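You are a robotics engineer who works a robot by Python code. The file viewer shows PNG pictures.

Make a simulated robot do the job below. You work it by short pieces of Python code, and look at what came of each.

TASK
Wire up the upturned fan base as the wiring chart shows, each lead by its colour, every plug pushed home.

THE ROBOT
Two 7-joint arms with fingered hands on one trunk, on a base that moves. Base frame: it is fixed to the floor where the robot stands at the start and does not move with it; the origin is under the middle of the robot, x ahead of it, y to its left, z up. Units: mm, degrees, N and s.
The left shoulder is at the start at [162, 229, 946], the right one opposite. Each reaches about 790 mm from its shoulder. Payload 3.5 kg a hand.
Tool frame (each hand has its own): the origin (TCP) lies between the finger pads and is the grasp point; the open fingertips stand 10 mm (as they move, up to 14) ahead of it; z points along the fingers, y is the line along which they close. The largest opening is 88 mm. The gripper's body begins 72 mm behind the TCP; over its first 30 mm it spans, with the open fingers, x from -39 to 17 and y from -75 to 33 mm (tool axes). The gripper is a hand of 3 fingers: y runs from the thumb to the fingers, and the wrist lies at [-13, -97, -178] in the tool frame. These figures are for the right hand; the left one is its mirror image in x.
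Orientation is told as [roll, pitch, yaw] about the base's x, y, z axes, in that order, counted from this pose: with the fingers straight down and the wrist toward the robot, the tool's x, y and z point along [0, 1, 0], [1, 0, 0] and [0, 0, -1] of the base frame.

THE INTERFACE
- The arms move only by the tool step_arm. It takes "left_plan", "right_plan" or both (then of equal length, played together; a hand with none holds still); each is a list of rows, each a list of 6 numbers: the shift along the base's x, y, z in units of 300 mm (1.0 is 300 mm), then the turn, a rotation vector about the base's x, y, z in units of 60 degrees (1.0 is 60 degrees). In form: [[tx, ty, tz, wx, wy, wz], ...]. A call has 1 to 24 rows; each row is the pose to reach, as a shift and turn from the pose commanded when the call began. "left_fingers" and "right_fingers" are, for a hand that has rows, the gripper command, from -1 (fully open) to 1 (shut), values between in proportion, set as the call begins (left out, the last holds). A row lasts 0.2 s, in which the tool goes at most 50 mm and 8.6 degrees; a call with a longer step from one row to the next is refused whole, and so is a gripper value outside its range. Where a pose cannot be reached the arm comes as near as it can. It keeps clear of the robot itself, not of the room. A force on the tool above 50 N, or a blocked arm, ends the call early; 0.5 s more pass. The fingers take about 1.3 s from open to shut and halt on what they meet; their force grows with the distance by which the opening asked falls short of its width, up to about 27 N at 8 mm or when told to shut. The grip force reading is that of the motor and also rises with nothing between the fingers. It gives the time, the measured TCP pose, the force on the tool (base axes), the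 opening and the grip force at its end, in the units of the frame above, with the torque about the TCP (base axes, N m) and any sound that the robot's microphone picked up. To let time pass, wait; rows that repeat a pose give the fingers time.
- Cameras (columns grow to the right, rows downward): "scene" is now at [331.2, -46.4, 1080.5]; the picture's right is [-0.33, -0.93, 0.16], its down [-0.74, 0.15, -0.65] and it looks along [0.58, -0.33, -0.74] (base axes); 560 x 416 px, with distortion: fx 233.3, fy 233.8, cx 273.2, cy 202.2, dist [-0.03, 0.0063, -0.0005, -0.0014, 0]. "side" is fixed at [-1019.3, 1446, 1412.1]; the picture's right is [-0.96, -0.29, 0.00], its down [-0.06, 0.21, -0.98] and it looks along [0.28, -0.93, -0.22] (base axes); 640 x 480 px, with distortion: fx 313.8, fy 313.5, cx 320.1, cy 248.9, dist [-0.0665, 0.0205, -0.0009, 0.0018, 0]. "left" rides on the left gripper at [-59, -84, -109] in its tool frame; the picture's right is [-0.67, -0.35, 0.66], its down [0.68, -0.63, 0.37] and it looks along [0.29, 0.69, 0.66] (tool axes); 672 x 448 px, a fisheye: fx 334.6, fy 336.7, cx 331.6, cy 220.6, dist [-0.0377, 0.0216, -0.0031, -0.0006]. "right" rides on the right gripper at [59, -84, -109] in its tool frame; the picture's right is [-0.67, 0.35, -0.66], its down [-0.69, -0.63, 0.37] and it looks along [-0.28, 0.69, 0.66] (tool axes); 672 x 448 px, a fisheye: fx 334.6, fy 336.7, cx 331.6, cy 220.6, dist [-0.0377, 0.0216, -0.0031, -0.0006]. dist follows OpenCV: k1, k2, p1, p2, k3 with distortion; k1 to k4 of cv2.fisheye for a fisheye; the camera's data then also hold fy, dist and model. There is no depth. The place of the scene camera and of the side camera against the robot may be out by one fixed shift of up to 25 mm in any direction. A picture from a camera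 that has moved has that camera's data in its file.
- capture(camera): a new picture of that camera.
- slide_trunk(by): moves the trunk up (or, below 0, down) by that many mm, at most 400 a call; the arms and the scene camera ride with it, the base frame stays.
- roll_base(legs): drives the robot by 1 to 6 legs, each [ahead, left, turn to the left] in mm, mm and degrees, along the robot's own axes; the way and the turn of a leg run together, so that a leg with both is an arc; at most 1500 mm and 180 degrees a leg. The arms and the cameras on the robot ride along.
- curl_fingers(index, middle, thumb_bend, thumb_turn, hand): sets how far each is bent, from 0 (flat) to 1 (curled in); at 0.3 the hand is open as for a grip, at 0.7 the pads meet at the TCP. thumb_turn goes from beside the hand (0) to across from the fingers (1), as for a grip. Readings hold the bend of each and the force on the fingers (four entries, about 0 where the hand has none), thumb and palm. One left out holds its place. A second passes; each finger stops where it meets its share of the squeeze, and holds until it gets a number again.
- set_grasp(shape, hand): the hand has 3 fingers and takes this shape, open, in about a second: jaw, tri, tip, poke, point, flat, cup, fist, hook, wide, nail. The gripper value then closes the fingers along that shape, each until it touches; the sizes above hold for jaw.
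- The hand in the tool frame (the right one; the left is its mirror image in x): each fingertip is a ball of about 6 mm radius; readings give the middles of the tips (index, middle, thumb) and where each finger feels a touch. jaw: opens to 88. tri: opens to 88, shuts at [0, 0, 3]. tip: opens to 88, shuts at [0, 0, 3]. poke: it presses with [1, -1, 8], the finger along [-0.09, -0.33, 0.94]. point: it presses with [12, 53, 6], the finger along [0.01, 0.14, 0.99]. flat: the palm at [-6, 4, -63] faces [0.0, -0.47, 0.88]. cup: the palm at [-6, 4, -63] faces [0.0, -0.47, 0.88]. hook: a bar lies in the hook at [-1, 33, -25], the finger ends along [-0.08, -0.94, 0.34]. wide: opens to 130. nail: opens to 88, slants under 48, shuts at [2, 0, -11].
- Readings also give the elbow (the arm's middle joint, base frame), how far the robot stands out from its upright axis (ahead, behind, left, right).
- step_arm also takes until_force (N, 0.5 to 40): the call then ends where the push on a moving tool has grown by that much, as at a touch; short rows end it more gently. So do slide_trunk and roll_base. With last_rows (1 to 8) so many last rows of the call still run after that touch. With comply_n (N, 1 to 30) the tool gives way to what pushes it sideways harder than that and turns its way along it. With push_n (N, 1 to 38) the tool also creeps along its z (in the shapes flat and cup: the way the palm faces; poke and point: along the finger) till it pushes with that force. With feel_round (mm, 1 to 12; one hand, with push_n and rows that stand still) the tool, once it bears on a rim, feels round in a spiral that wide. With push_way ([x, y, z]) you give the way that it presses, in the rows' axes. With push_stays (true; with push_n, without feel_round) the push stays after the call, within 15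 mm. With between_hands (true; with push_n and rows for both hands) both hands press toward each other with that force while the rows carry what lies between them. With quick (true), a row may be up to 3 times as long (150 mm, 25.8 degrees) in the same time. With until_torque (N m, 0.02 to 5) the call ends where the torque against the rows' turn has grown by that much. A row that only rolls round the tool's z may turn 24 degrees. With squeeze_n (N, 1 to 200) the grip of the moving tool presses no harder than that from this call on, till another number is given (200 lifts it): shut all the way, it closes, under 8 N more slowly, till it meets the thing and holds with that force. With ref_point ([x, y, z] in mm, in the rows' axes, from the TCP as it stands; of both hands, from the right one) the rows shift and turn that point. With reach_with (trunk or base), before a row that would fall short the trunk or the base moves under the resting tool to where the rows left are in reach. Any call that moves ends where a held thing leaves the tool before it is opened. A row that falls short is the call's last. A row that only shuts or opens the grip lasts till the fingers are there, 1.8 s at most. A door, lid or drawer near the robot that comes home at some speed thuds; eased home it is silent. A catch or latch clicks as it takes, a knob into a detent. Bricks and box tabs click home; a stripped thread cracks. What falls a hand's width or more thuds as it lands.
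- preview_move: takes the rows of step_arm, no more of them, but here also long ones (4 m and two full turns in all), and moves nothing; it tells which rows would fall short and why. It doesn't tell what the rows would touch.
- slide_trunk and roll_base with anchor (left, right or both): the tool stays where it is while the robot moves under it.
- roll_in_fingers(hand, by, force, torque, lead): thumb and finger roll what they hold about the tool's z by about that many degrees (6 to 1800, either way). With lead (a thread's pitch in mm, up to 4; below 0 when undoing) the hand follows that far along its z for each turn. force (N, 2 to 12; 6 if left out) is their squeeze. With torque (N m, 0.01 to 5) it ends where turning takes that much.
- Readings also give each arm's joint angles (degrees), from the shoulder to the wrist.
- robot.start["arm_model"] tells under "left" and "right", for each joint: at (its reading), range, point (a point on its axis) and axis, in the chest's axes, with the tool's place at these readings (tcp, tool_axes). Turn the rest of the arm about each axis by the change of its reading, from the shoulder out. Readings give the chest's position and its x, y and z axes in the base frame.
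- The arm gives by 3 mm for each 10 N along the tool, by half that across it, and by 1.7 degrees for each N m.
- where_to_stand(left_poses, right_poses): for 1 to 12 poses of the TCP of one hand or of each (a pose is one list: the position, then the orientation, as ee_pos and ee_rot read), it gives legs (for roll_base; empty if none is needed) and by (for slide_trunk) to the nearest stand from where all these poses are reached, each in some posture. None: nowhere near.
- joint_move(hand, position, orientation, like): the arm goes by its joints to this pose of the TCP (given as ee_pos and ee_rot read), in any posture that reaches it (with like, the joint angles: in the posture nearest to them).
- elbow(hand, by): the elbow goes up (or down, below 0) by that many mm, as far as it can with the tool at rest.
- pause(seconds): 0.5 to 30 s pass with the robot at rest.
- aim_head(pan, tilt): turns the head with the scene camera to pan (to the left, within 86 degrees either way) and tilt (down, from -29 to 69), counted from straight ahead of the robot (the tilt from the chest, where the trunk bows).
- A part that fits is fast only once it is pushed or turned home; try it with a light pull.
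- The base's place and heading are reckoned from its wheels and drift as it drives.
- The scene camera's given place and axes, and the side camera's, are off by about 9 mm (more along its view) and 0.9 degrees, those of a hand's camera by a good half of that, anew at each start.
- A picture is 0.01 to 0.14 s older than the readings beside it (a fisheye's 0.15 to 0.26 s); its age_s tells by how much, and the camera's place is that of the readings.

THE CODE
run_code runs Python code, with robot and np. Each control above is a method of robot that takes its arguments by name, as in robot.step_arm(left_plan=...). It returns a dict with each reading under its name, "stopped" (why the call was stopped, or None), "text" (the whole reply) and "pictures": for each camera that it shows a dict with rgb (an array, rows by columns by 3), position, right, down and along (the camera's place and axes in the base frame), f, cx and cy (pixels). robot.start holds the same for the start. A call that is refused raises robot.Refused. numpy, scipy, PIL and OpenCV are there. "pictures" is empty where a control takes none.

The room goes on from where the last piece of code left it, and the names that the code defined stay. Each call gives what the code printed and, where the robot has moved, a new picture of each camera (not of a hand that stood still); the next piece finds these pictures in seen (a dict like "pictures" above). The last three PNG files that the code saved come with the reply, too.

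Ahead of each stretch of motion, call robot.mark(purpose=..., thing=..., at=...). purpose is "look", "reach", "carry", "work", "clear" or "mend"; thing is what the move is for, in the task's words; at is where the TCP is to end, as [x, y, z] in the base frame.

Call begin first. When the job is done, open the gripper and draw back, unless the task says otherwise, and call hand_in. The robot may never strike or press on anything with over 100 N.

Request:
begin()

```text
The code runs in /workdir/runs/start0.
time_s: 0.0
left_ee_pos: [528.6, 216.3, 1126.4]
left_ee_rot: [0.1, 0.2, 0.0]
left_force: [0.2, 0.8, 0.4]
left_ft_torque: [0.03, 0.0, -0.01]
left_grip_width: 87.9
left_grip_force: 0.1
left_shape: jaw
left_bend: [0.3, 0.3, 0.3, 0.97]
left_finger forces: [0.1, 0.0, 0.1, 0.1, 0.0, 0.1]
left_fingertips: [[-4.9, 48.9, 1.3], [9.0, 49.9, 2.8], [0.6, -49.5, 0.7]]
left_joint angles: [152.2, 77.2, -66.7, 92.8, 148.7, -137.1, 102.1]
left_elbow: [326.8, 420.4, 1118.4]
right_ee_pos: [414.4, -172.4, 1132.6]
right_ee_rot: [0.0, 0.1, 0.0]
right_force: [-0.3, -0.1, 0.2]
right_ft_torque: [-0.02, 0.0, 0.0]
right_grip_width: 87.3
right_grip_force: 0.0
right_shape: jaw
right_bend: [0.3, 0.3, 0.3, 0.97]
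right_finger forces: [0.0, 0.0, 0.0, 0.0, 0.0, 0.0]
right_fingertips: [[5.1, 49.1, 2.1], [-8.6, 50.0, 3.2], [0.1, -50.2, 0.6]]
right_joint angles: [167.6, 78.6, -70.6, 107.0, -125.7, 145.2, -169.5]
right_elbow: [281.5, -420.9, 1149.1]
trunk travel left (down, up): [-39.0, 415.0]
robot x, y, heading: [-2.2, -0.9, -0.0]
stands out: [592.0, 248.0, 490.0, 489.0]
chest position: [105.1, -0.3, 934.7]
chest axes: [[0.8983, 0.0, -0.4393], [0.0, 1.0, -0.0001], [0.4393, 0.0001, 0.8983]]
head pan, tilt: [-21.5, 24.1]
at 0 s; pictures: scene, right, left, side
```

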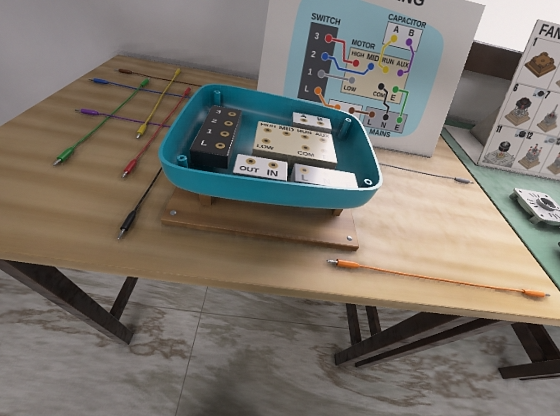

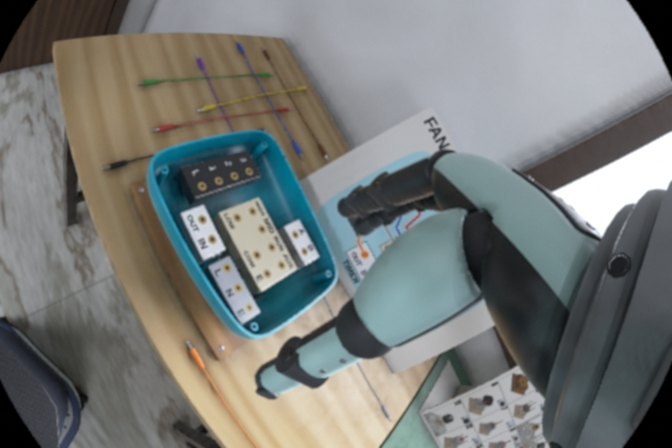

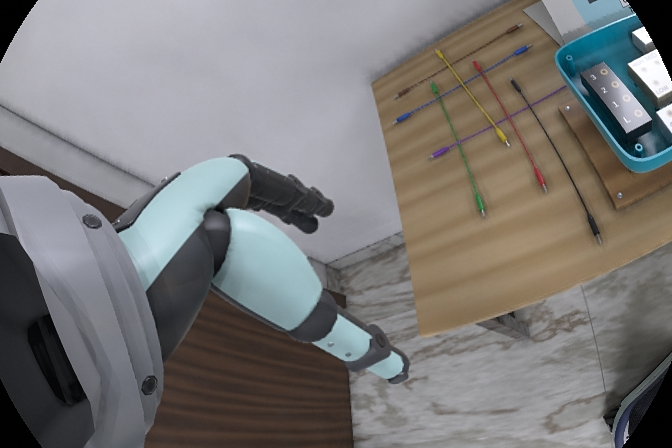

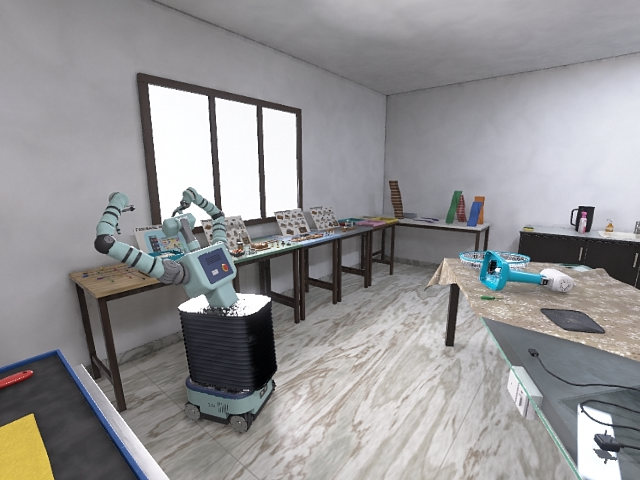

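```python
import numpy as np, cv2, os
from PIL import Image
print(os.getcwd())
st=robot.start
print(st.keys())
for k,p in st['pictures'].items():
    print(k,{a:(b if a!='rgb' else b.shape) for a,b in p.items()})
print(st['arm_model'])
def up(p,box=None,s=3,name='a.png'):
    im=p['rgb'] if isinstance(p,dict) else p
    if box: im=im[box[1]:box[3],box[0]:box[2]]
    im=cv2.resize(im,None,fx=s,fy=s,interpolation=cv2.INTER_CUBIC)
    Image.fromarray(im).save(name)
P0=st['pictures']
up(P0['scene'],(240,0,500,170),5,'a.png')
up(P0['scene'],(40,50,400,260),4,'b.png')
up(P0['right'],(80,20,400,350),4,'c.png')
```

```text
/workdir/runs/start0
dict_keys(['stopped', 'text', 'time_s', 'left_ee_pos', 'left_ee_rot', 'left_force', 'left_ft_torque', 'left_grip_width', 'left_grip_force', 'left_shape', 'left_bend', 'left_finger forces', 'left_fingertips', 'left_joint angles', 'left_elbow', 'right_ee_pos', 'right_ee_rot', 'right_force', 'right_ft_torque', 'right_grip_width', 'right_grip_force', 'right_shape', 'right_bend', 'right_finger forces', 'right_fingertips', 'right_joint angles', 'right_elbow', 'trunk travel left (down, up)', 'robot x, y, heading', 'stands out', 'chest position', 'chest axes', 'head pan, tilt', 'pictures', 'arm_model'])
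scene {'position': array([ 331.2,  -46.4, 1080.5]), 'right': array([-0.3291, -0.9304,  0.161 ]), 'down': array([-0.7428,  0.1498, -0.6525]), 'along': array([ 0.583 , -0.3344, -0.7405]), 'f': 233.3, 'cx': 273.2, 'cy': 202.2, 'fy': 233.8, 'dist': array([-0.03  ,  0.0063, -0.0005, -0.0014,  0.    ]), 'model': 'radial', 'age_s': 0.032, 'rgb': (416, 560, 3)}
right {'position': array([ 328.8, -113.9, 1241.1]), 'right': array([ 0.3511, -0.6697,  0.6544]), 'down': array([-0.6292, -0.6863, -0.3647]), 'along': array([ 0.6934, -0.2838, -0.6623]), 'f': 334.6, 'cx': 331.6, 'cy': 220.6, 'fy': 336.7, 'dist': array([-0.0377,  0.0216, -0.0031, -0.0006]), 'model': 'fisheye', 'age_s': 0.175, 'rgb': (448, 672, 3)}
left {'position': array([ 444.4,  155.9, 1237. ]), 'right': array([-0.3488, -0.6702, -0.6552]), 'down': array([-0.6308,  0.6849, -0.3648]), 'along': array([ 0.6932,  0.286 , -0.6615]), 'f': 334.6, 'cx': 331.6, 'cy': 220.6, 'fy': 336.7, 'dist': array([-0.0377,  0.0216, -0.0031, -0.0006]), 'model': 'fisheye', 'age_s': 0.231, 'rgb': (448, 672, 3)}
side {'position': array([-1019.3,  1446. ,  1412.1]), 'right': array([-0.9581, -0.2865,  0.    ]), 'down': array([-0.0632,  0.2114, -0.9754]), 'along': array([ 0.2794, -0.9345, -0.2206]), 'f': 313.8, 'cx': 320.1, 'cy': 248.9, 'fy': 313.5, 'dist': array([-0.0665,  0.0205, -0.0009,  0.0018,  0.    ]), 'model': 'radial', 'age_s': 0.09, 'rgb': (480, 640, 3)}
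{'left': {'at': [152.16, 77.24, -66.71, 92.75, 148.74, -137.1, 102.11], 'range': [[-66.0, 170.0], [-23.0, 147.0], [-147.0, 147.0], [2.0, 144.0], [-164.0, 164.0], [-164.0, 164.0], [-172.0, 172.0]], 'point': [[35.3, 172.9, -0.2], [44.4, 229.2, 35.7], [65.2, 292.2, 97.0], [114.2, 419.0, 260.7], [121.5, 371.0, 343.5], [123.0, 228.5, 475.6], [172.1, 228.5, 450.9]], 'axis': [[0.0014, -0.9553, -0.2956], [-0.8864, -0.1381, 0.4419], [-0.2299, -0.6973, -0.679], [0.973, -0.1513, -0.1741], [-0.0076, 0.7333, -0.6798], [-0.8276, 0.1809, -0.5314], [-0.8931, -0.0001, 0.4498]], 'slides': [False, False, False, False, False, False, False], 'tcp': [288.6, 215.8, 359.1], 'tool_axes': [[-0.0005, 1.0, -0.0007], [0.8967, 0.0007, 0.4426], [0.4426, -0.0004, -0.8967]]}, 'right': {'at': [167.63, 78.61, -70.57, 106.97, -125.71, 145.2, -169.47], 'range': [[-66.0, 170.0], [-23.0, 147.0], [-147.0, 147.0], [2.0, 144.0], [-164.0, 164.0], [-164.0, 164.0], [-172.0, 172.0]], 'point': [[35.3, -173.1, -0.3], [39.4, -228.8, 37.4], [48.3, -292.2, 101.2], [64.9, -419.9, 270.5], [50.5, -354.3, 338.9], [16.8, -186.0, 430.3], [65.9, -186.0, 405.5]], 'axis': [[-0.0014, -0.9554, 0.2955], [0.9777, -0.0633, -0.2], [0.0992, -0.7009, 0.7064], [-0.9836, -0.1767, -0.0372], [-0.1733, 0.8656, 0.4699], [0.3747, 0.8517, -0.3663], [0.893, 0.0008, -0.4501]], 'slides': [False, False, False, False, False, False, False], 'tcp': [182.3, -173.2, 313.6], 'tool_axes': [[-0.0008, 1.0, 0.0001], [0.8969, 0.0007, 0.4423], [0.4423, 0.0005, -0.8969]]}}
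at 0 s; pictures: a.png, b.png, c.png
```

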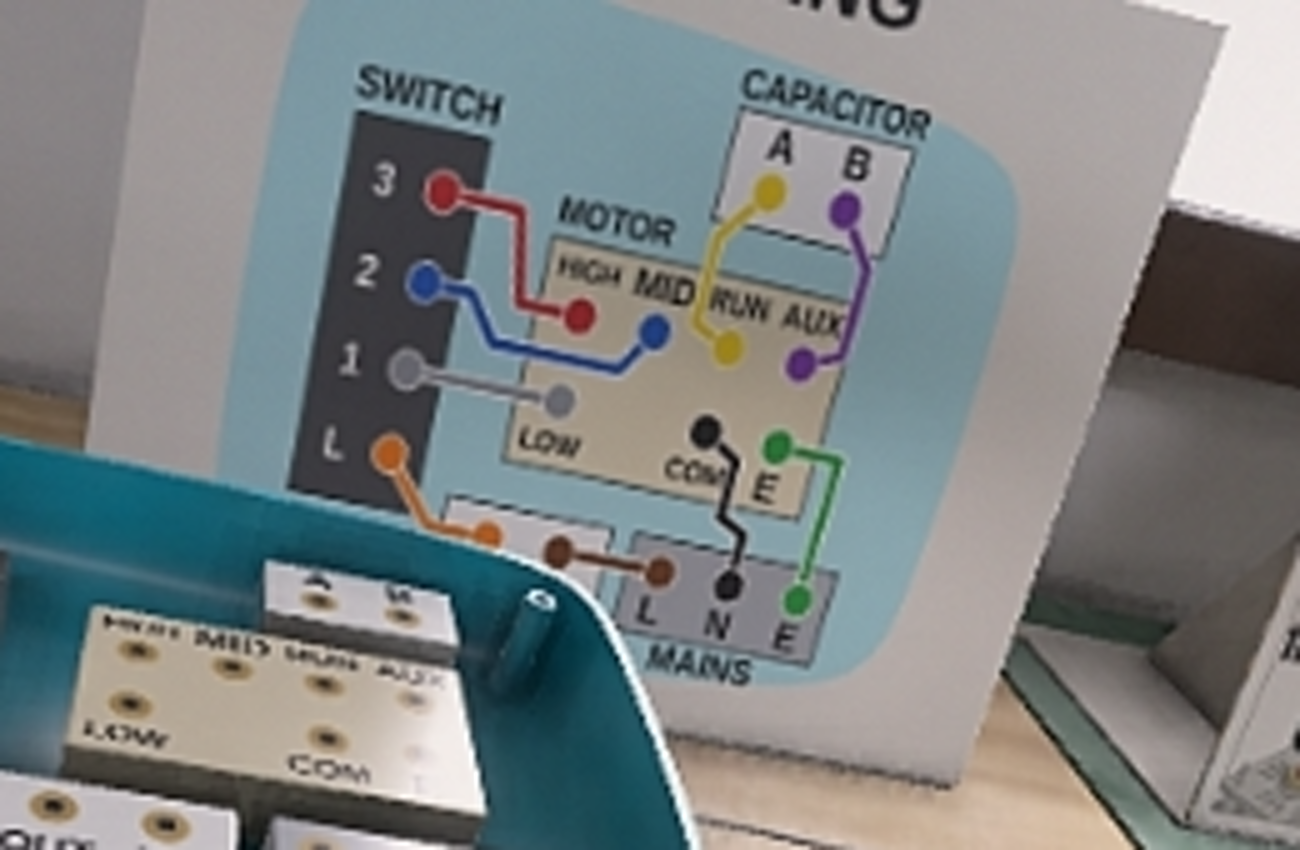

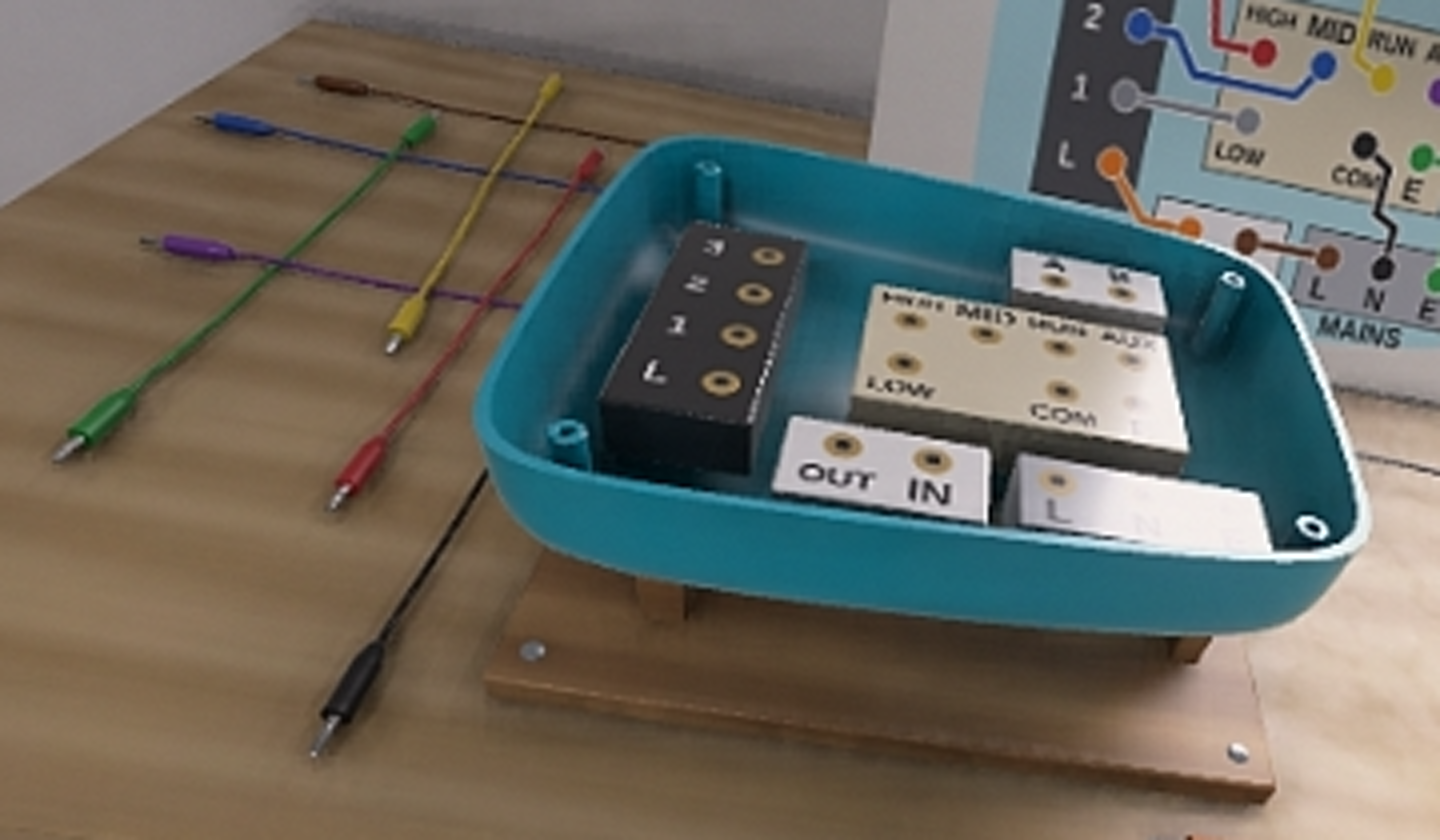

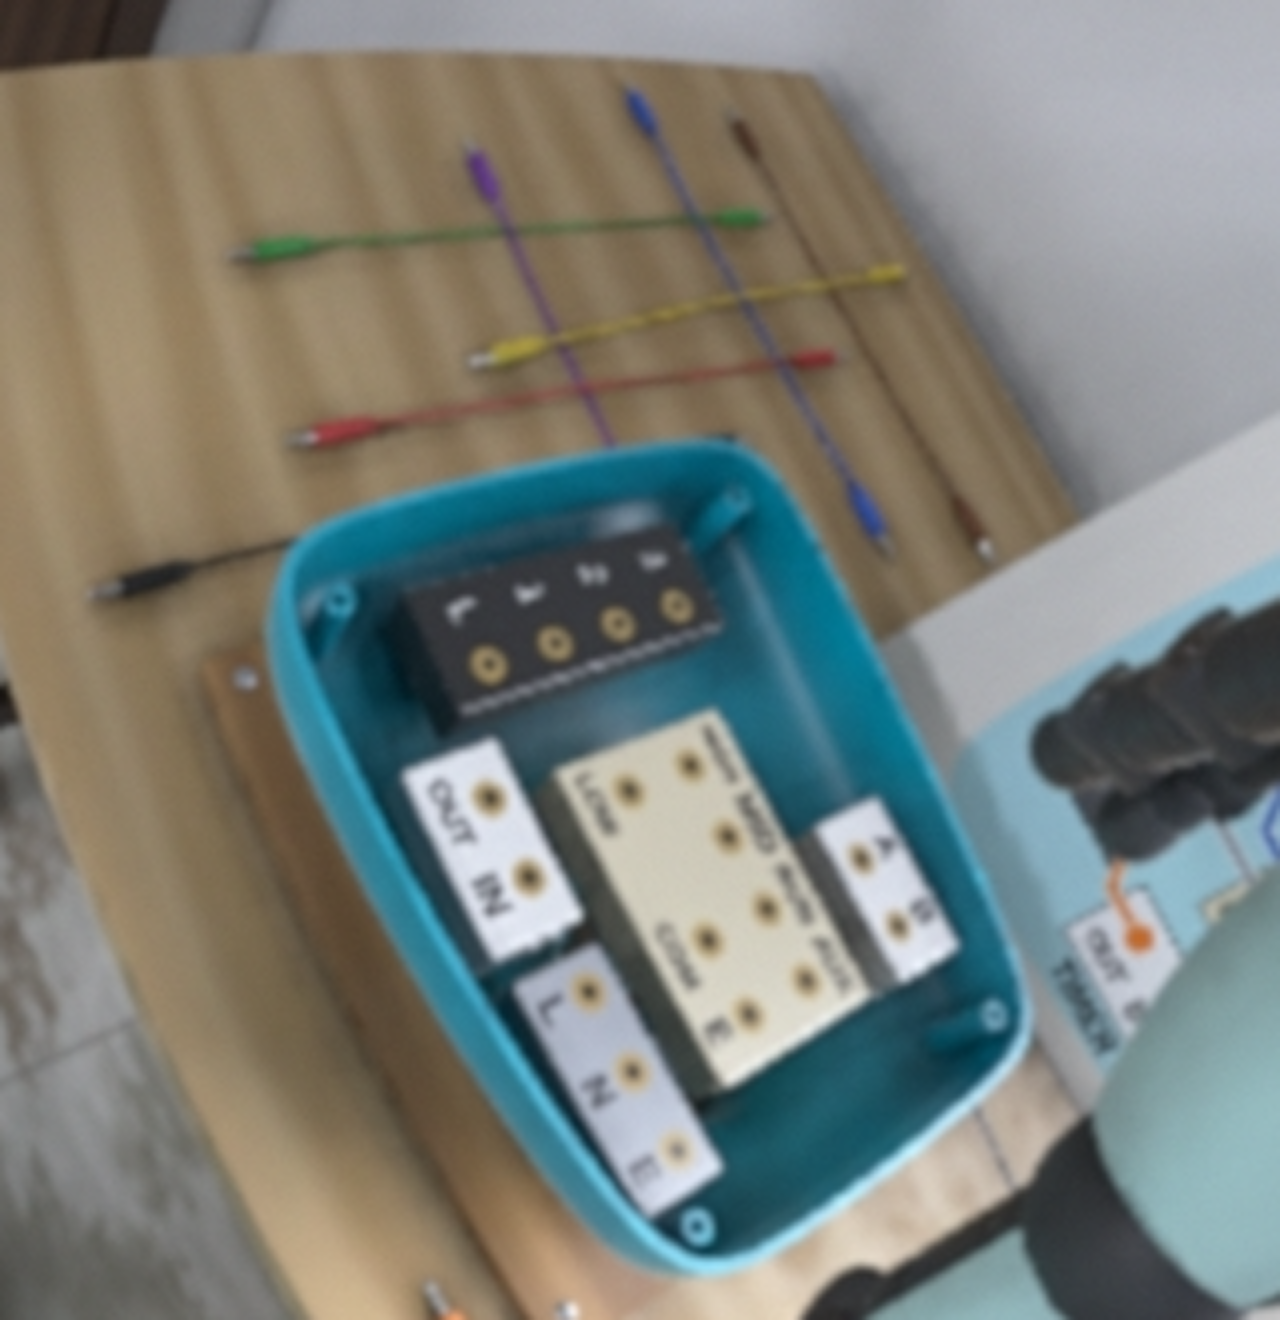

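```python
from scipy.spatial.transform import Rotation as Rot
def Kd(p):
    return np.array([[p['f'],0,p['cx']],[0,p['fy'],p['cy']],[0,0,1.]]),np.array(p['dist'],float)
def camR(p):
    R=np.stack([p['right'],p['down'],p['along']],1)
    u,_,vt=np.linalg.svd(R); return u@vt
def ray(p,uv):
    K,d=Kd(p); a=np.array(uv,float).reshape(-1,1,2)
    if p['model']=='fisheye': n=cv2.fisheye.undistortPoints(a,K,d)
    else: n=cv2.undistortPoints(a,K,d)
    n=n.reshape(-1,2); v=np.c_[n,np.ones(len(n))]@camR(p).T
    v/=np.linalg.norm(v,axis=1,keepdims=True)
    return v[0] if np.ndim(uv)==1 else v
def proj(p,X):
    K,d=Kd(p); X1=np.array(X,float).reshape(-1,3)
    c=(X1-p['position'])@camR(p)
    if p['model']=='fisheye':
        r=np.hypot(c[:,0],c[:,1]); th=np.arctan2(r,c[:,2])
        td=th*(1+d[0]*th**2+d[1]*th**4+d[2]*th**6+d[3]*th**8)
        uv=np.c_[K[0,0]*td*c[:,0]/r+K[0,2],K[1,1]*td*c[:,1]/r+K[1,2]]
    else:
        uv=cv2.projectPoints(c.reshape(-1,1,3),np.zeros(3),np.zeros(3),K,d)[0].reshape(-1,2)
    return uv[0] if np.ndim(X)==1 else uv
def tri(obs):
    A=np.zeros((3,3));b=np.zeros(3)
    for p,uv in obs:
        v=ray(p,uv);M=np.eye(3)-np.outer(v,v);A+=M;b+=M@p['position']
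    X=np.linalg.solve(A,b)
    return X,[round(float(np.linalg.norm(np.cross(X-p['position'],ray(p,uv)))),1) for p,uv in obs]
def onz(p,uv,z):
    v=ray(p,uv); t=(z-p['position'][2])/v[...,2]
    return p['position']+v*(t[...,None] if np.ndim(t) else t)
def cap(cam,n=4):
    ims=[]
    for i in range(n):
        r=robot.capture(camera=cam); p=r['pictures'][cam]; ims.append(p['rgb'].astype(float))
    p=dict(p); p['rgb']=np.clip(np.mean(ims,0)+.5,0,255).astype(np.uint8); return p
def crop(p,box,s,name=None,marks=None,grid=10,gain=1.0):
    im=p['rgb'][box[1]:box[3],box[0]:box[2]]
    im=cv2.resize(im,None,fx=s,fy=s,interpolation=cv2.INTER_CUBIC)
    if gain!=1: im=(255*(im/255.)**(1/gain)).astype(np.uint8)
    im=np.ascontiguousarray(im)
    if grid:
        for x in range((box[0]//grid+1)*grid,box[2],grid):
            X=int((x-box[0]+.5)*s); cv2.line(im,(X,0),(X,6),(255,255,0),1)
            if x%(2*grid)==0: cv2.putText(im,str(x),(X-12,18),0,.4,(255,255,0),1)
        for y in range((box[1]//grid+1)*grid,box[3],grid):
            Y=int((y-box[1]+.5)*s); cv2.line(im,(0,Y),(6,Y),(255,255,0),1)
            if y%(2*grid)==0: cv2.putText(im,str(y),(8,Y+4),0,.4,(255,255,0),1)
    if marks is not None:
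        for m in marks:
            c=(int((m[0]-box[0]+.5)*s),int((m[1]-box[1]+.5)*s)); cv2.drawMarker(im,c,(255,0,255),cv2.MARKER_CROSS,9,1)
    if name: Image.fromarray(im).save(name)
    return im
A0={c:cap(c,6) for c in ['scene','left','right']}
r=robot.capture(camera='scene'); print(r['text'])
crop(A0['scene'],(150,80,390,260),6,'a.png')
crop(A0['right'],(120,120,360,370),5,'b.png')
crop(A0['left'],(380,0,672,260),5,'c.png')
```

```text
taken
at 0 s; pictures: a.png, b.png, c.png
```

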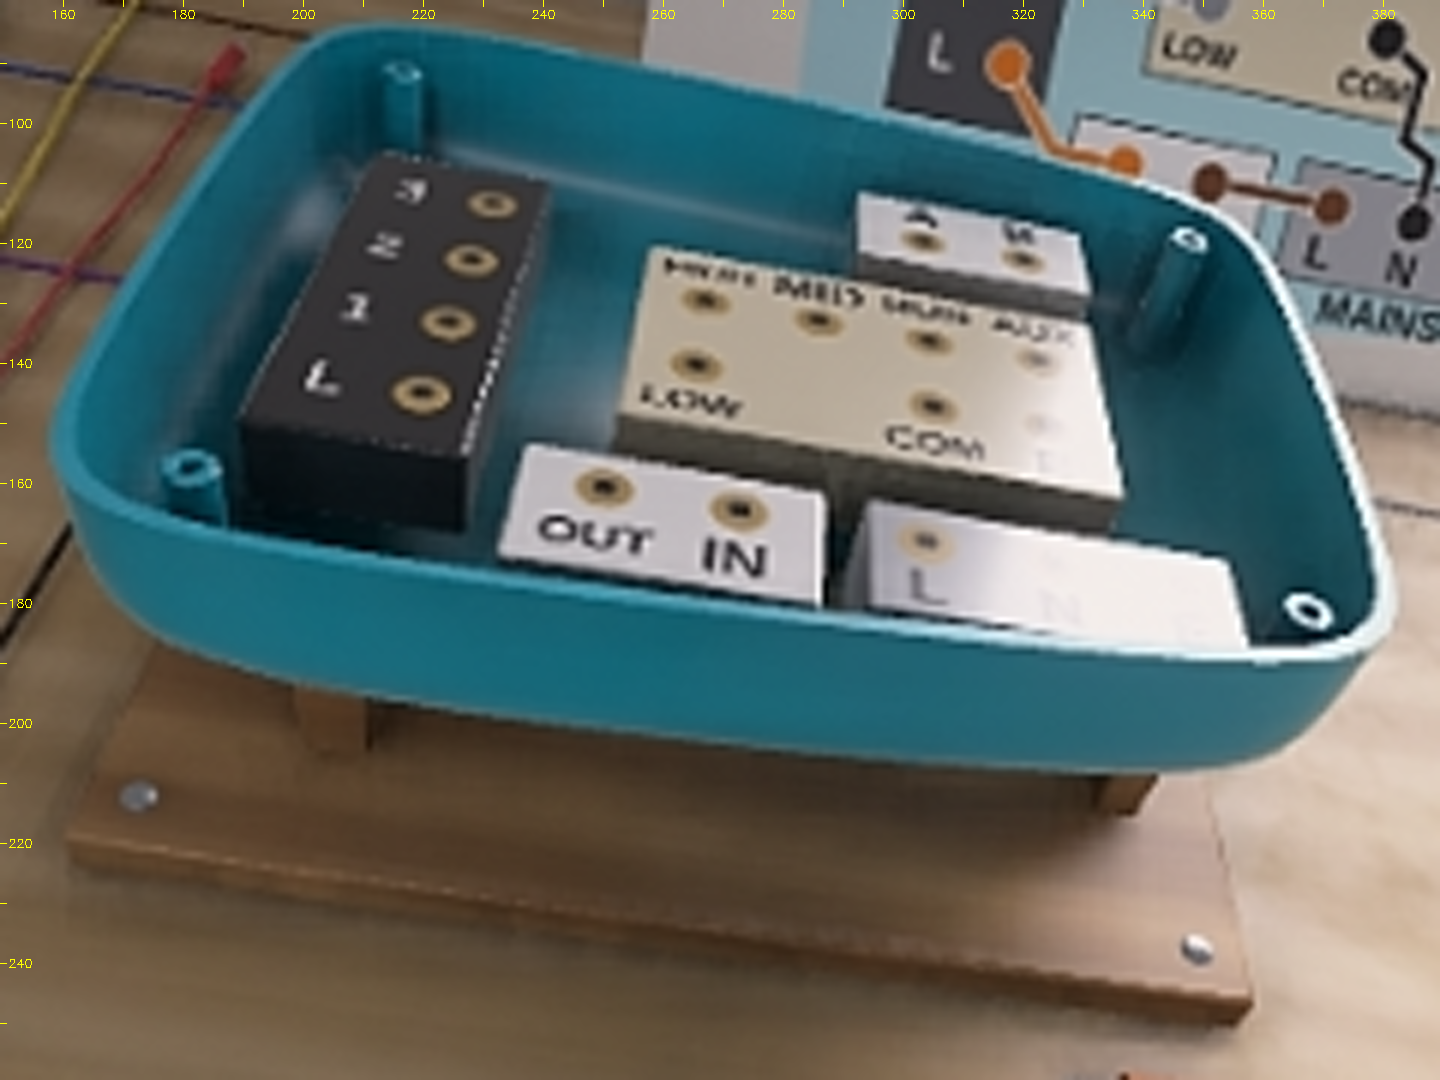

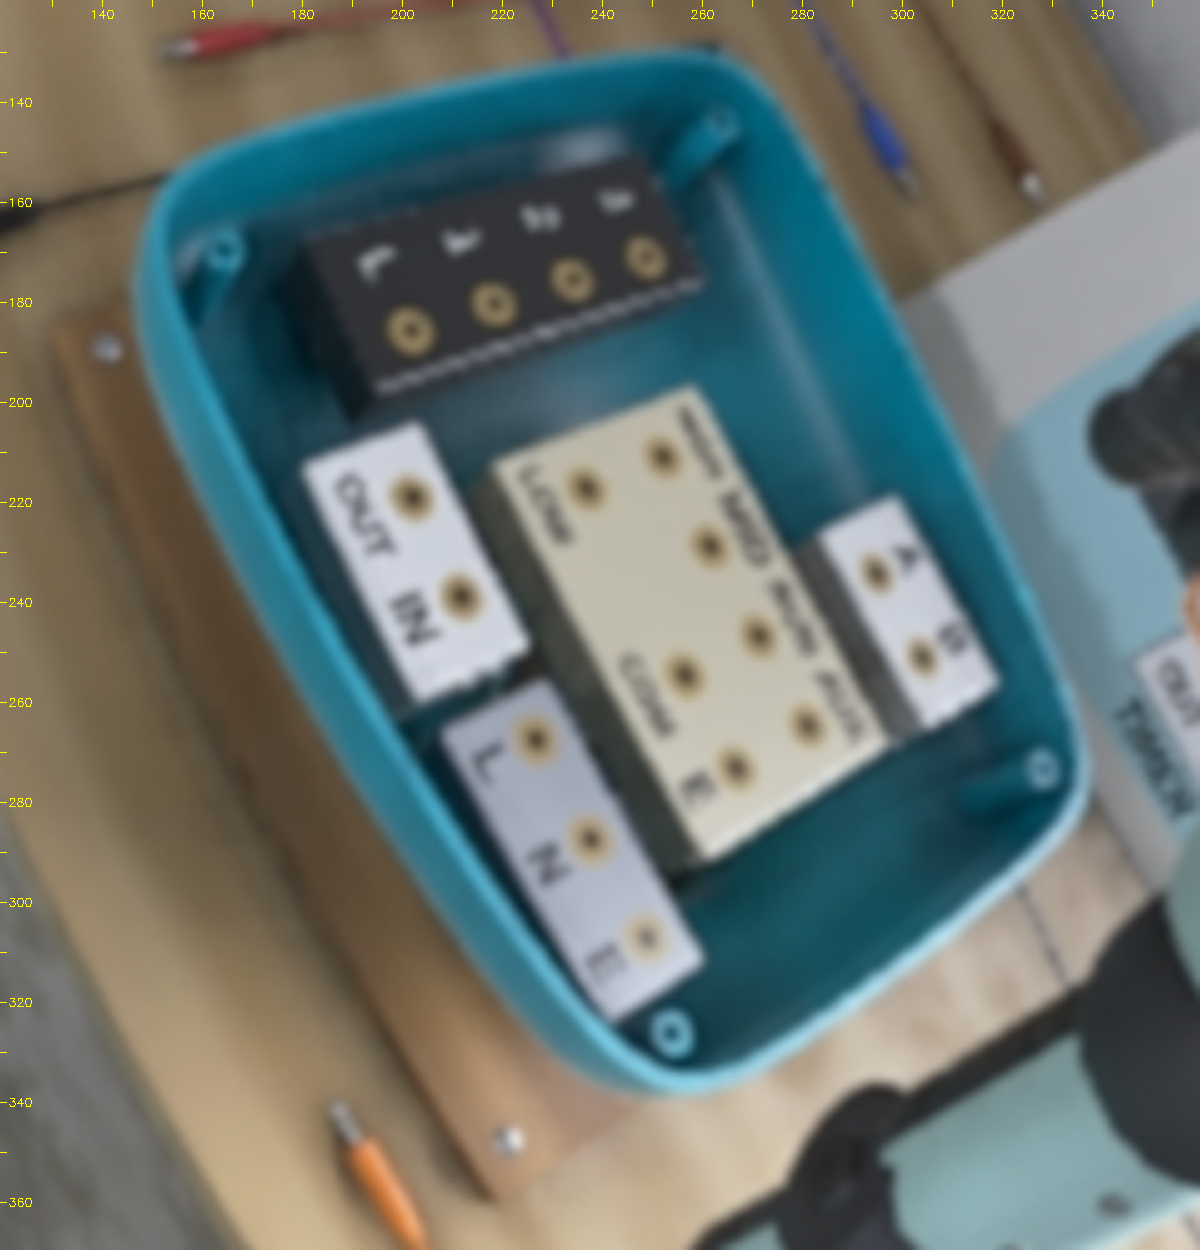

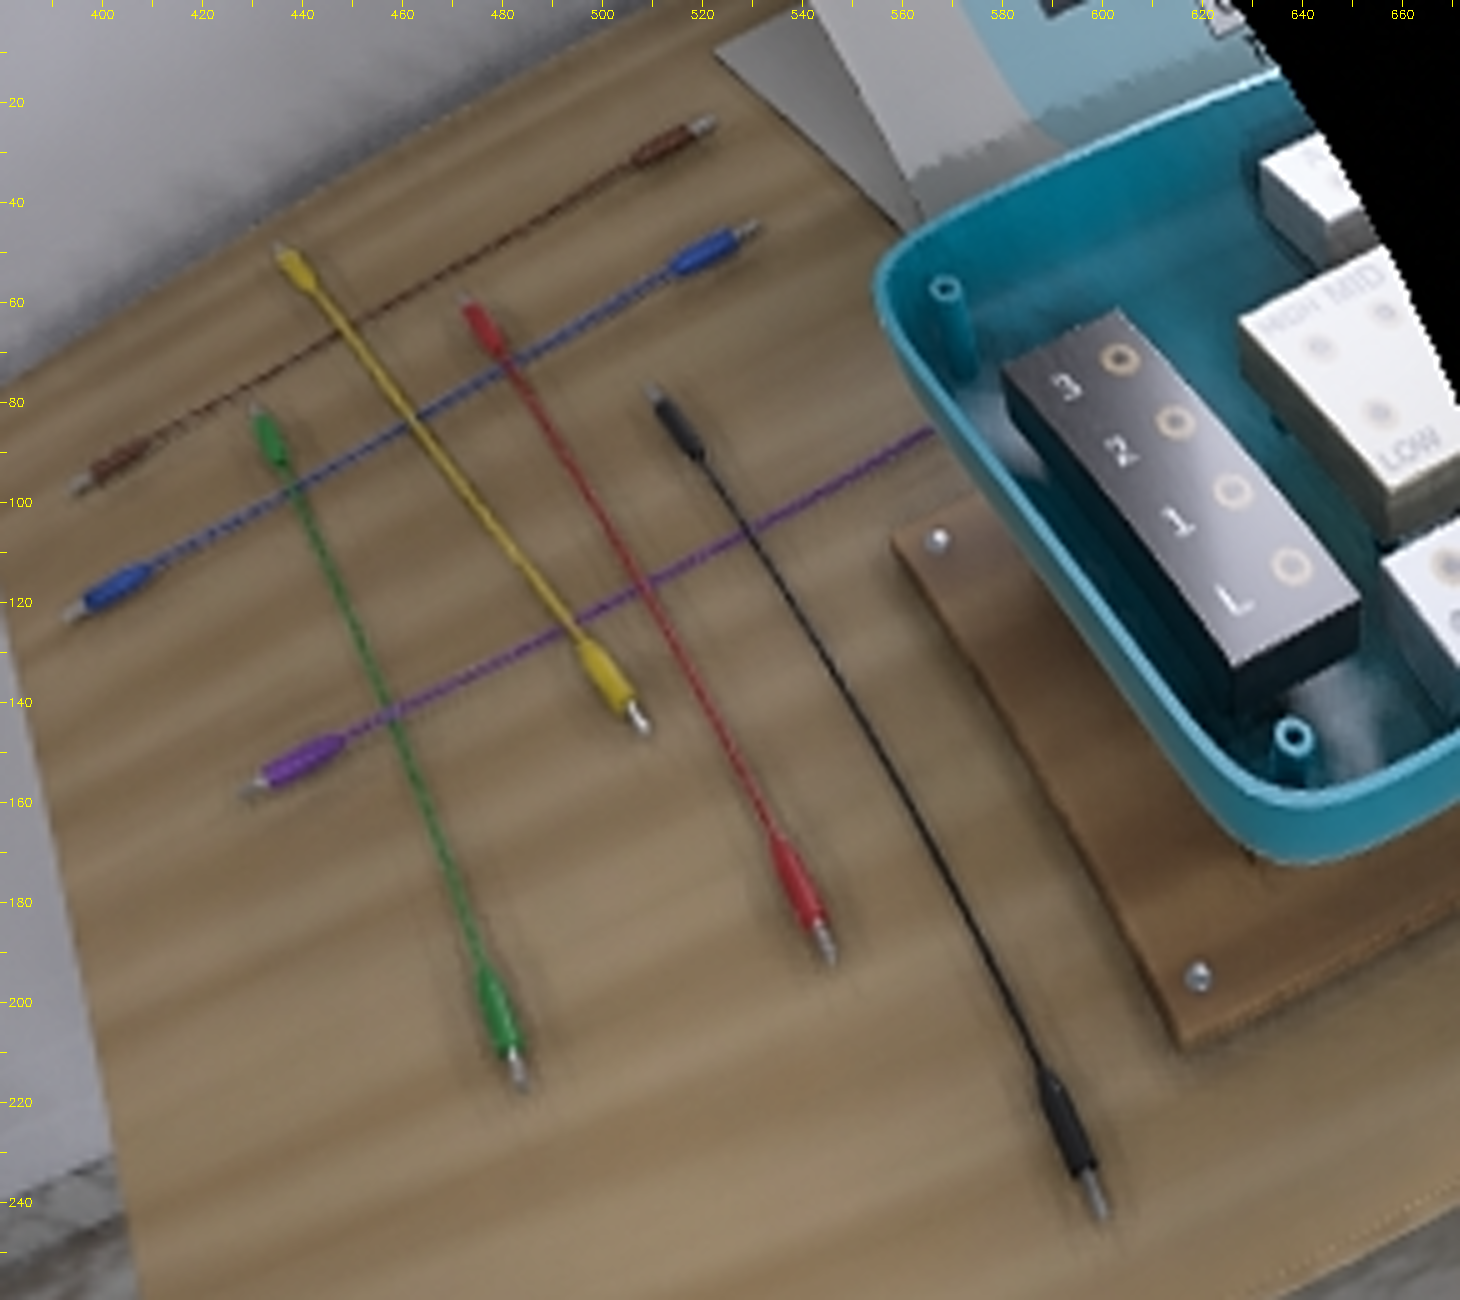

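```python
def un(box,s,x,y): return (box[0]+x/s-.5, box[1]+y/s-.5)
S=lambda x,y:un((150,80),6,x,y); Rr=lambda x,y:un((120,120),5,x,y); L=lambda x,y:un((380,0),5,x,y)
obs0={
'SW3':dict(scene=S(492,203),right=Rr(646,257),left=L(1120,358)),
'SW2':dict(scene=S(471,260),right=Rr(572,280),left=L(1175,422)),
'SW1':dict(scene=S(448,322),right=Rr(493,305),left=L(1233,491)),
'SWL':dict(scene=S(421,392),right=Rr(410,331),left=L(1291,566)),
'HIGH':dict(scene=S(705,300),right=Rr(662,457),left=L(1320,346)),
'MID':dict(scene=S(818,320),right=Rr(710,546),left=L(1385,312)),
'RUN':dict(scene=S(929,340),right=Rr(759,636)),
'AUX':dict(scene=S(1038,359),right=Rr(808,726)),
'LOW':dict(scene=S(695,364),right=Rr(586,488),left=L(1380,412)),
'COM':dict(scene=S(932,406),right=Rr(684,676)),
'ME':dict(scene=S(1042,424),right=Rr(736,769)),
'A':dict(scene=S(924,241),right=Rr(876,574)),
'B':dict(scene=S(1024,260),right=Rr(922,658)),
'OUT':dict(scene=S(604,487),right=Rr(412,497),left=L(1448,566)),
'IN':dict(scene=S(739,510),right=Rr(461,597)),
'L':dict(scene=S(926,540),right=Rr(536,740)),
'N':dict(right=Rr(591,840)),
'E':dict(right=Rr(646,937)),
'post_fl':dict(scene=S(402,71),right=Rr(722,122),left=L(945,289)),
'post_nl':dict(scene=S(192,467),right=Rr(225,249),left=L(1294,735)),
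'post_fr':dict(scene=S(1188,238),right=Rr(1042,769)),
'post_nr':dict(scene=S(1309,610),right=Rr(671,1032)),
'scr_nl':dict(scene=S(138,796),right=Rr(106,349),left=L(1198,975)),
'scr_nr':dict(scene=S(1197,948),right=Rr(510,1139)),
}
for k,o in obs0.items():
    if len(o)>1:
        X,e=tri([(A0[c],uv) for c,uv in o.items()]); s=''
        if 'left' in o:
            X2,e2=tri([(A0[c],o[c]) for c in ['left','right']]); s=f'{X2.round(1)} {e2}'
        print(k,X.round(1),e,s)
crop(A0['scene'],(40,50,220,260),6,'a.png')
crop(A0['right'],(90,20,350,200),5,'b.png')
crop(A0['scene'],(310,140,560,320),5,'c.png')
```

```text
SW3 [ 634.2 -117.2  905.5] [5.2, 1.6, 4.4] [ 636.7 -117.2  899.3] [0.8, 0.8]
SW2 [ 611.3 -107.4  904.7] [5.1, 1.9, 4.1] [ 613.3 -107.3  898.6] [0.5, 0.5]
SW1 [587.8 -97.6 904.6] [5.1, 2.3, 3.9] [589.5 -97.4 898.5] [0.1, 0.1]
SWL [564.8 -87.7 904.2] [4.9, 2.5, 3.5] [566.  -87.4 898.3] [0.2, 0.2]
HIGH [ 590.8 -155.8  905. ] [5.5, 1.8, 4.4] [ 593.  -156.2  898.4] [0.4, 0.4]
MID [ 581.2 -179.8  904.6] [5.7, 1.6, 4.8] [ 583.6 -180.5  897.7] [0.6, 0.6]
RUN [ 560.6 -200.   916.9] [0.0, 0.0] 
AUX [ 550.8 -222.6  917.3] [0.1, 0.1] 
LOW [ 567.8 -146.1  904.6] [5.3, 1.9, 4.2] [ 569.5 -146.3  898.3] [0.3, 0.3]
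COM [ 537.5 -190.2  917. ] [0.3, 0.3] 
ME [ 529.1 -213.   916.4] [0.7, 0.7] 
A [ 600.3 -216.7  917.1] [0.2, 0.2] 
B [ 590.7 -239.6  917.1] [0.3, 0.3] 
OUT [ 532.8 -116.2  902.8] [5.2, 2.4, 3.7] [ 533.8 -115.9  897. ] [0.3, 0.3]
IN [ 512.2 -138.4  916.8] [0.3, 0.3] 
L [ 498.6 -171.   916.9] [0.3, 0.3] 
post_fl [ 683.3 -105.1  913.8] [5.5, 1.4, 4.8] [ 686.6 -104.9  907.4] [1.1, 1.1]
post_nl [538.5 -43.4 911.7] [4.1, 2.7, 2.6] [539.  -42.9 906.9] [0.6, 0.6]
post_fr [ 585.5 -281.3  924.7] [0.1, 0.1] 
post_nr [ 461.6 -229.7  925.2] [0.3, 0.3] 
scr_nl [546.3 -22.1 816.7] [2.6, 2.6, 1.1] [546.5 -22.  812.9] [1.1, 1.1]
scr_nr [ 446.7 -240.9  831.6] [0.8, 0.8]
at 0 s; pictures: a.png, b.png, c.png
```

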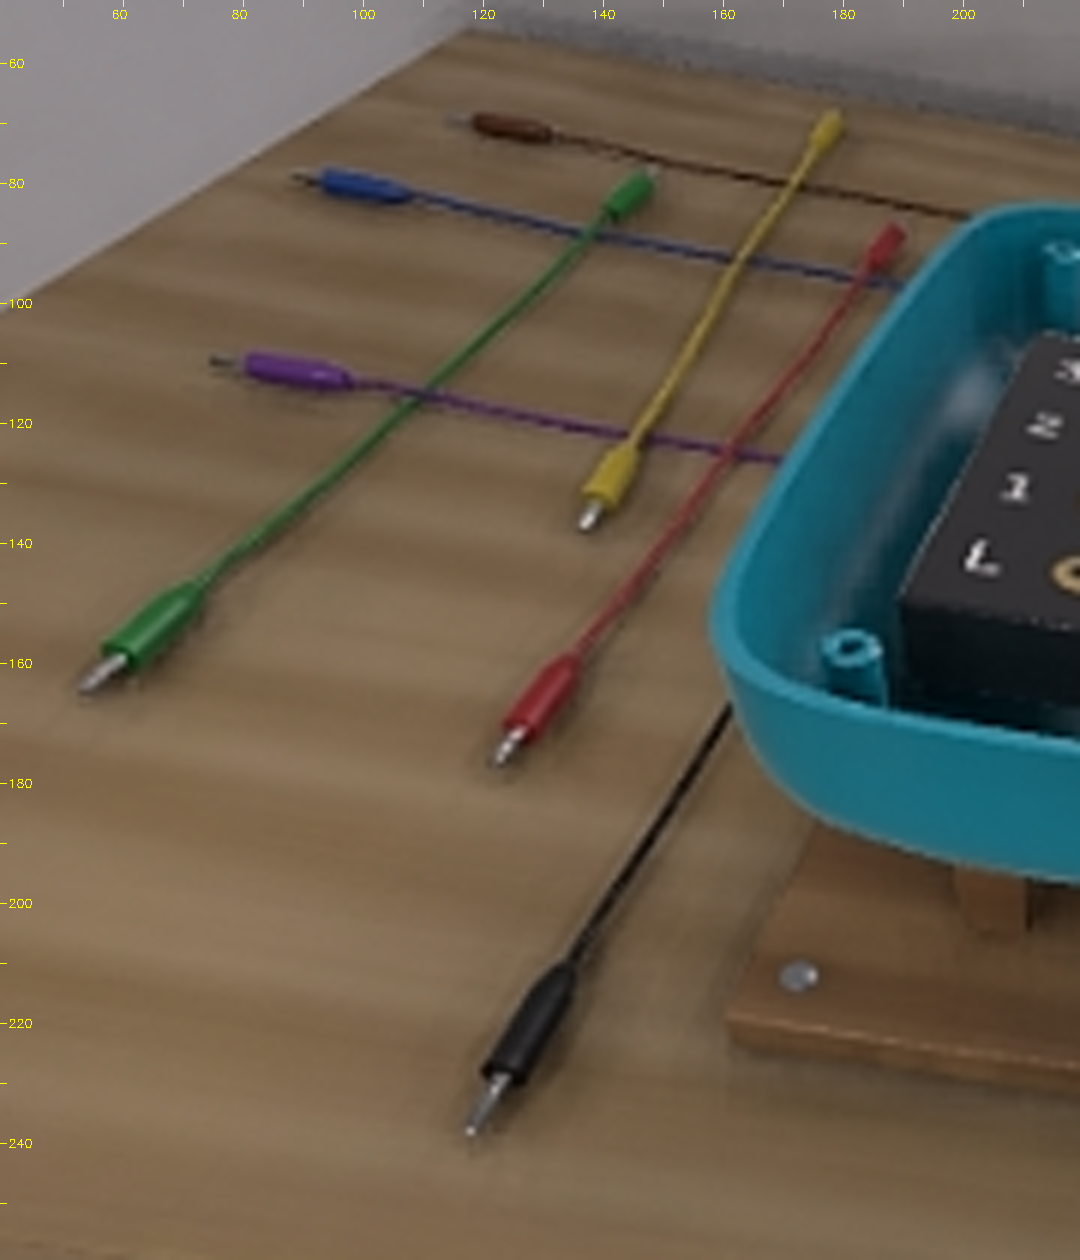

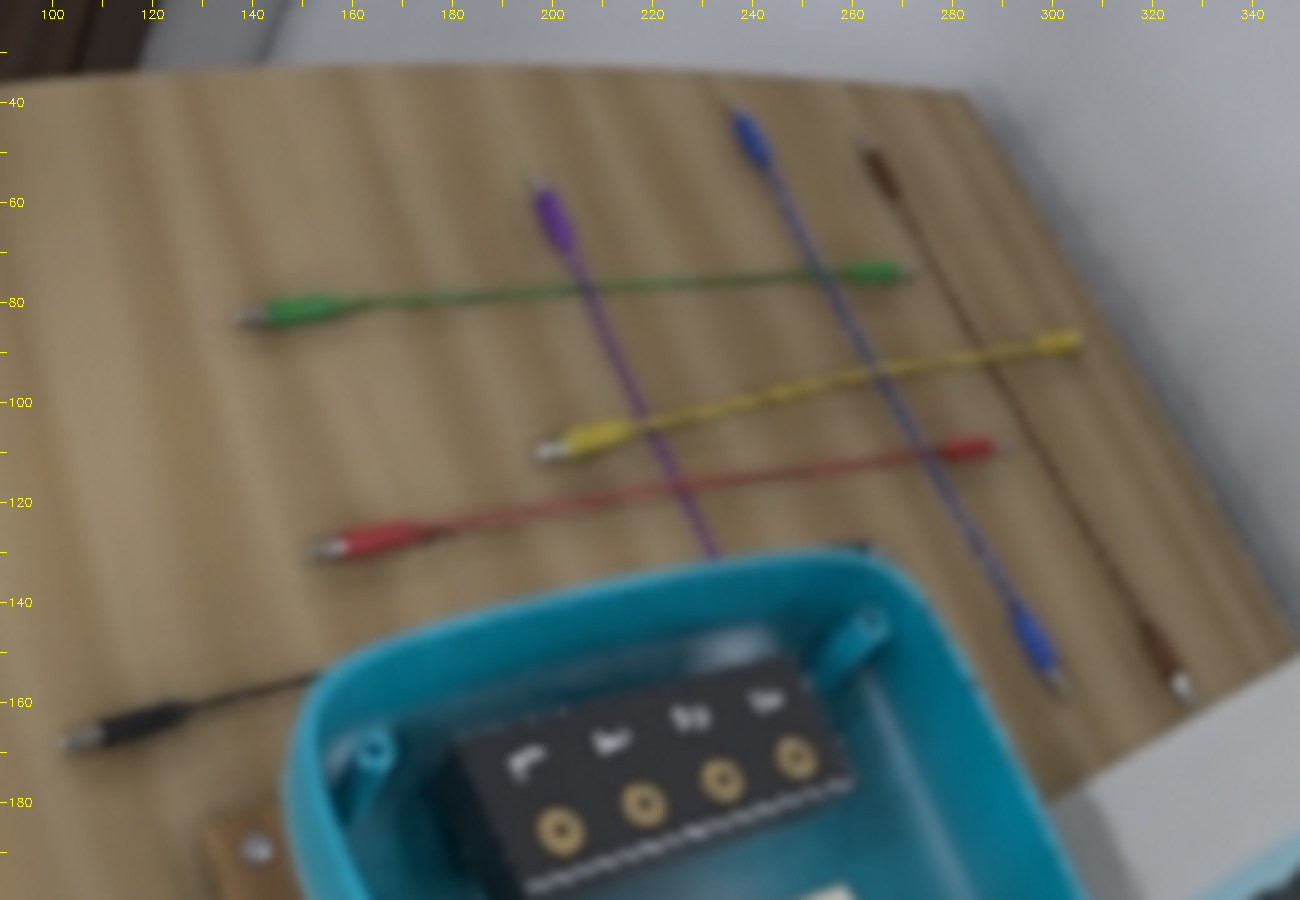

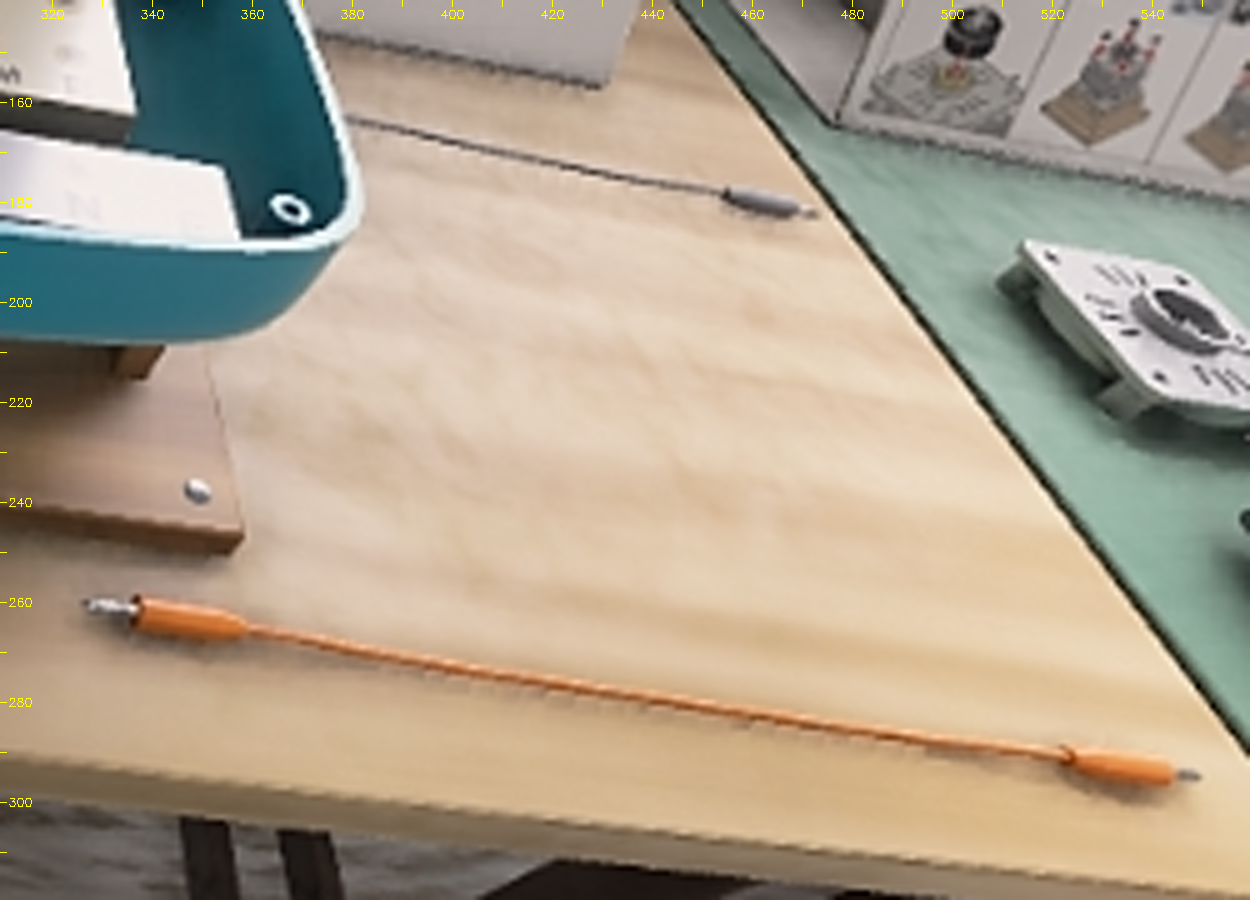

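```python
S2=lambda x,y:un((40,50),6,x,y); R2=lambda x,y:un((90,20),5,x,y); S3=lambda x,y:un((310,140),5,x,y)
o1={
'green_n_tip':dict(scene=S2(81,692),right=R2(236,321),left=L(523,1090)),
'green_n_front':dict(scene=S2(120,657),right=R2(268,316),left=L(511,1050)),
'green_n_back':dict(scene=S2(198,587),right=R2(345,305),left=L(484,968)),
'green_f_front':dict(scene=S2(646,178),right=R2(902,272),left=L(261,416)),
'green_f_back':dict(scene=S2(608,215),right=R2(845,274),left=L(281,467)),
'red_n_tip':dict(scene=S2(497,765),right=R2(311,552),left=L(833,964)),
'red_n_front':dict(scene=S2(516,732),right=R2(345,546),left=L(817,923)),
'red_n_back':dict(scene=S2(573,657),right=R2(424,530),left=L(777,842)),
'red_f_front':dict(scene=S2(896,230),right=R2(994,447),left=L(472,305)),
'yel_n_tip':dict(scene=S2(584,530),right=R2(533,453),left=L(648,734)),
'yel_n_front':dict(scene=S2(598,502),right=R2(568,445),left=L(625,703)),
'yel_n_back':dict(scene=S2(632,447),right=R2(632,429),left=L(583,643)),
'yel_f_front':dict(scene=S2(834,116),right=R2(1081,341),left=L(285,254)),
'blk_n_tip':dict(scene=S2(469,1135),right=R2(60,745),left=L(1106,1221)),
'blk_n_front':dict(scene=S2(501,1077),right=R2(104,734),left=L(1085,1171)),
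'blk_n_back':dict(scene=S2(570,966),right=R2(192,709),left=L(1043,1073)),
'pur_l_front':dict(scene=S2(246,365),right=R2(544,192),left=L(265,778)),
'pur_l_back':dict(scene=S2(352,380),right=R2(568,254),left=L(344,740)),
'blu_l_front':dict(scene=S2(322,181),right=R2(741,115),left=L(86,603)),
'blu_l_back':dict(scene=S2(410,195),right=R2(768,170),left=L(152,570)),
'blu_r_front':dict(right=R2(1049,668),left=L(735,238)),
'blu_r_back':dict(right=R2(1015,600),left=L(672,270)),
'brn_l_front':dict(scene=S2(472,123),right=R2(872,150),left=L(93,477)),
'brn_r_front':dict(right=R2(1174,675),left=L(691,133)),
}
for k,o in o1.items():
    X,e=tri([(A0[c],o[c]) for c in ['left','right']]); print(k,X.round(1),e)
for k,uv in dict(or_l_tip=S3(82,604),or_l_front=S3(135,610),or_l_back=S3(248,629),or_r_back=S3(1065,755),or_r_front=S3(1174,774),gr_back=S3(725,195),gr_front=S3(800,210)).items():
    print(k,onz(A0['scene'],uv,815).round(1))
```

```text
green_n_tip [673.9 133.4 808.6] [0.5, 0.5]
green_n_front [684.9 128.1 810. ] [0.8, 0.8]
green_n_back [711.7 116.3 811. ] [0.2, 0.2]
green_f_front [960.7   8.5 813.3] [2.1, 2.1]
green_f_back [933.1  22.2 810.5] [1.4, 1.4]
red_n_tip [632.7  43.8 807.2] [0.6, 0.6]
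red_n_front [644.1  38.2 807.9] [0.2, 0.2]
red_n_back [671.8  26.9 807.3] [0.6, 0.6]
red_f_front [920.4 -81.6 811.2] [2.4, 2.4]
yel_n_tip [727.7  26.7 810.7] [0.5, 0.5]
yel_n_front [743.3  22.3 809.2] [1.0, 1.0]
yel_n_back [771.9  13.8 808.9] [1.4, 1.4]
yel_f_front [1031.3  -67.7  811.1] [3.7, 3.7]
blk_n_tip [524.7  42.7 807. ] [0.6, 0.6]
blk_n_front [538.2  37.1 805.8] [0.7, 0.7]
blk_n_back [565.   25.8 805.8] [0.4, 0.4]
pur_l_front [823.7 120.4 814.7] [0.9, 0.9]
pur_l_back [814.8  92.  809.2] [0.6, 0.6]
blu_l_front [951.3 115.  818.2] [1.9, 1.9]
blu_l_back [947.9  86.8 809.2] [2.3, 2.3]
blu_r_front [ 846.8 -164.5  809. ] [2.5, 2.5]
blu_r_back [ 855.1 -135.1  813.3] [2.8, 2.8]
brn_l_front [1009.8   70.5  815.8] [3.3, 3.3]
brn_r_front [ 900.5 -206.6  811.5] [3.0, 3.0]
or_l_tip [ 430.1 -202.1  815. ]
or_l_front [ 424.7 -215.7  815. ]
or_l_back [ 411.3 -244.1  815. ]
or_r_back [ 307.8 -470.4  815. ]
or_r_front [ 292.5 -502.4  815. ]
gr_back [ 525.1 -575.6  815. ]
gr_front [ 510.4 -608.   815. ]
at 0 s; pictures: none, as the robot has not moved
```

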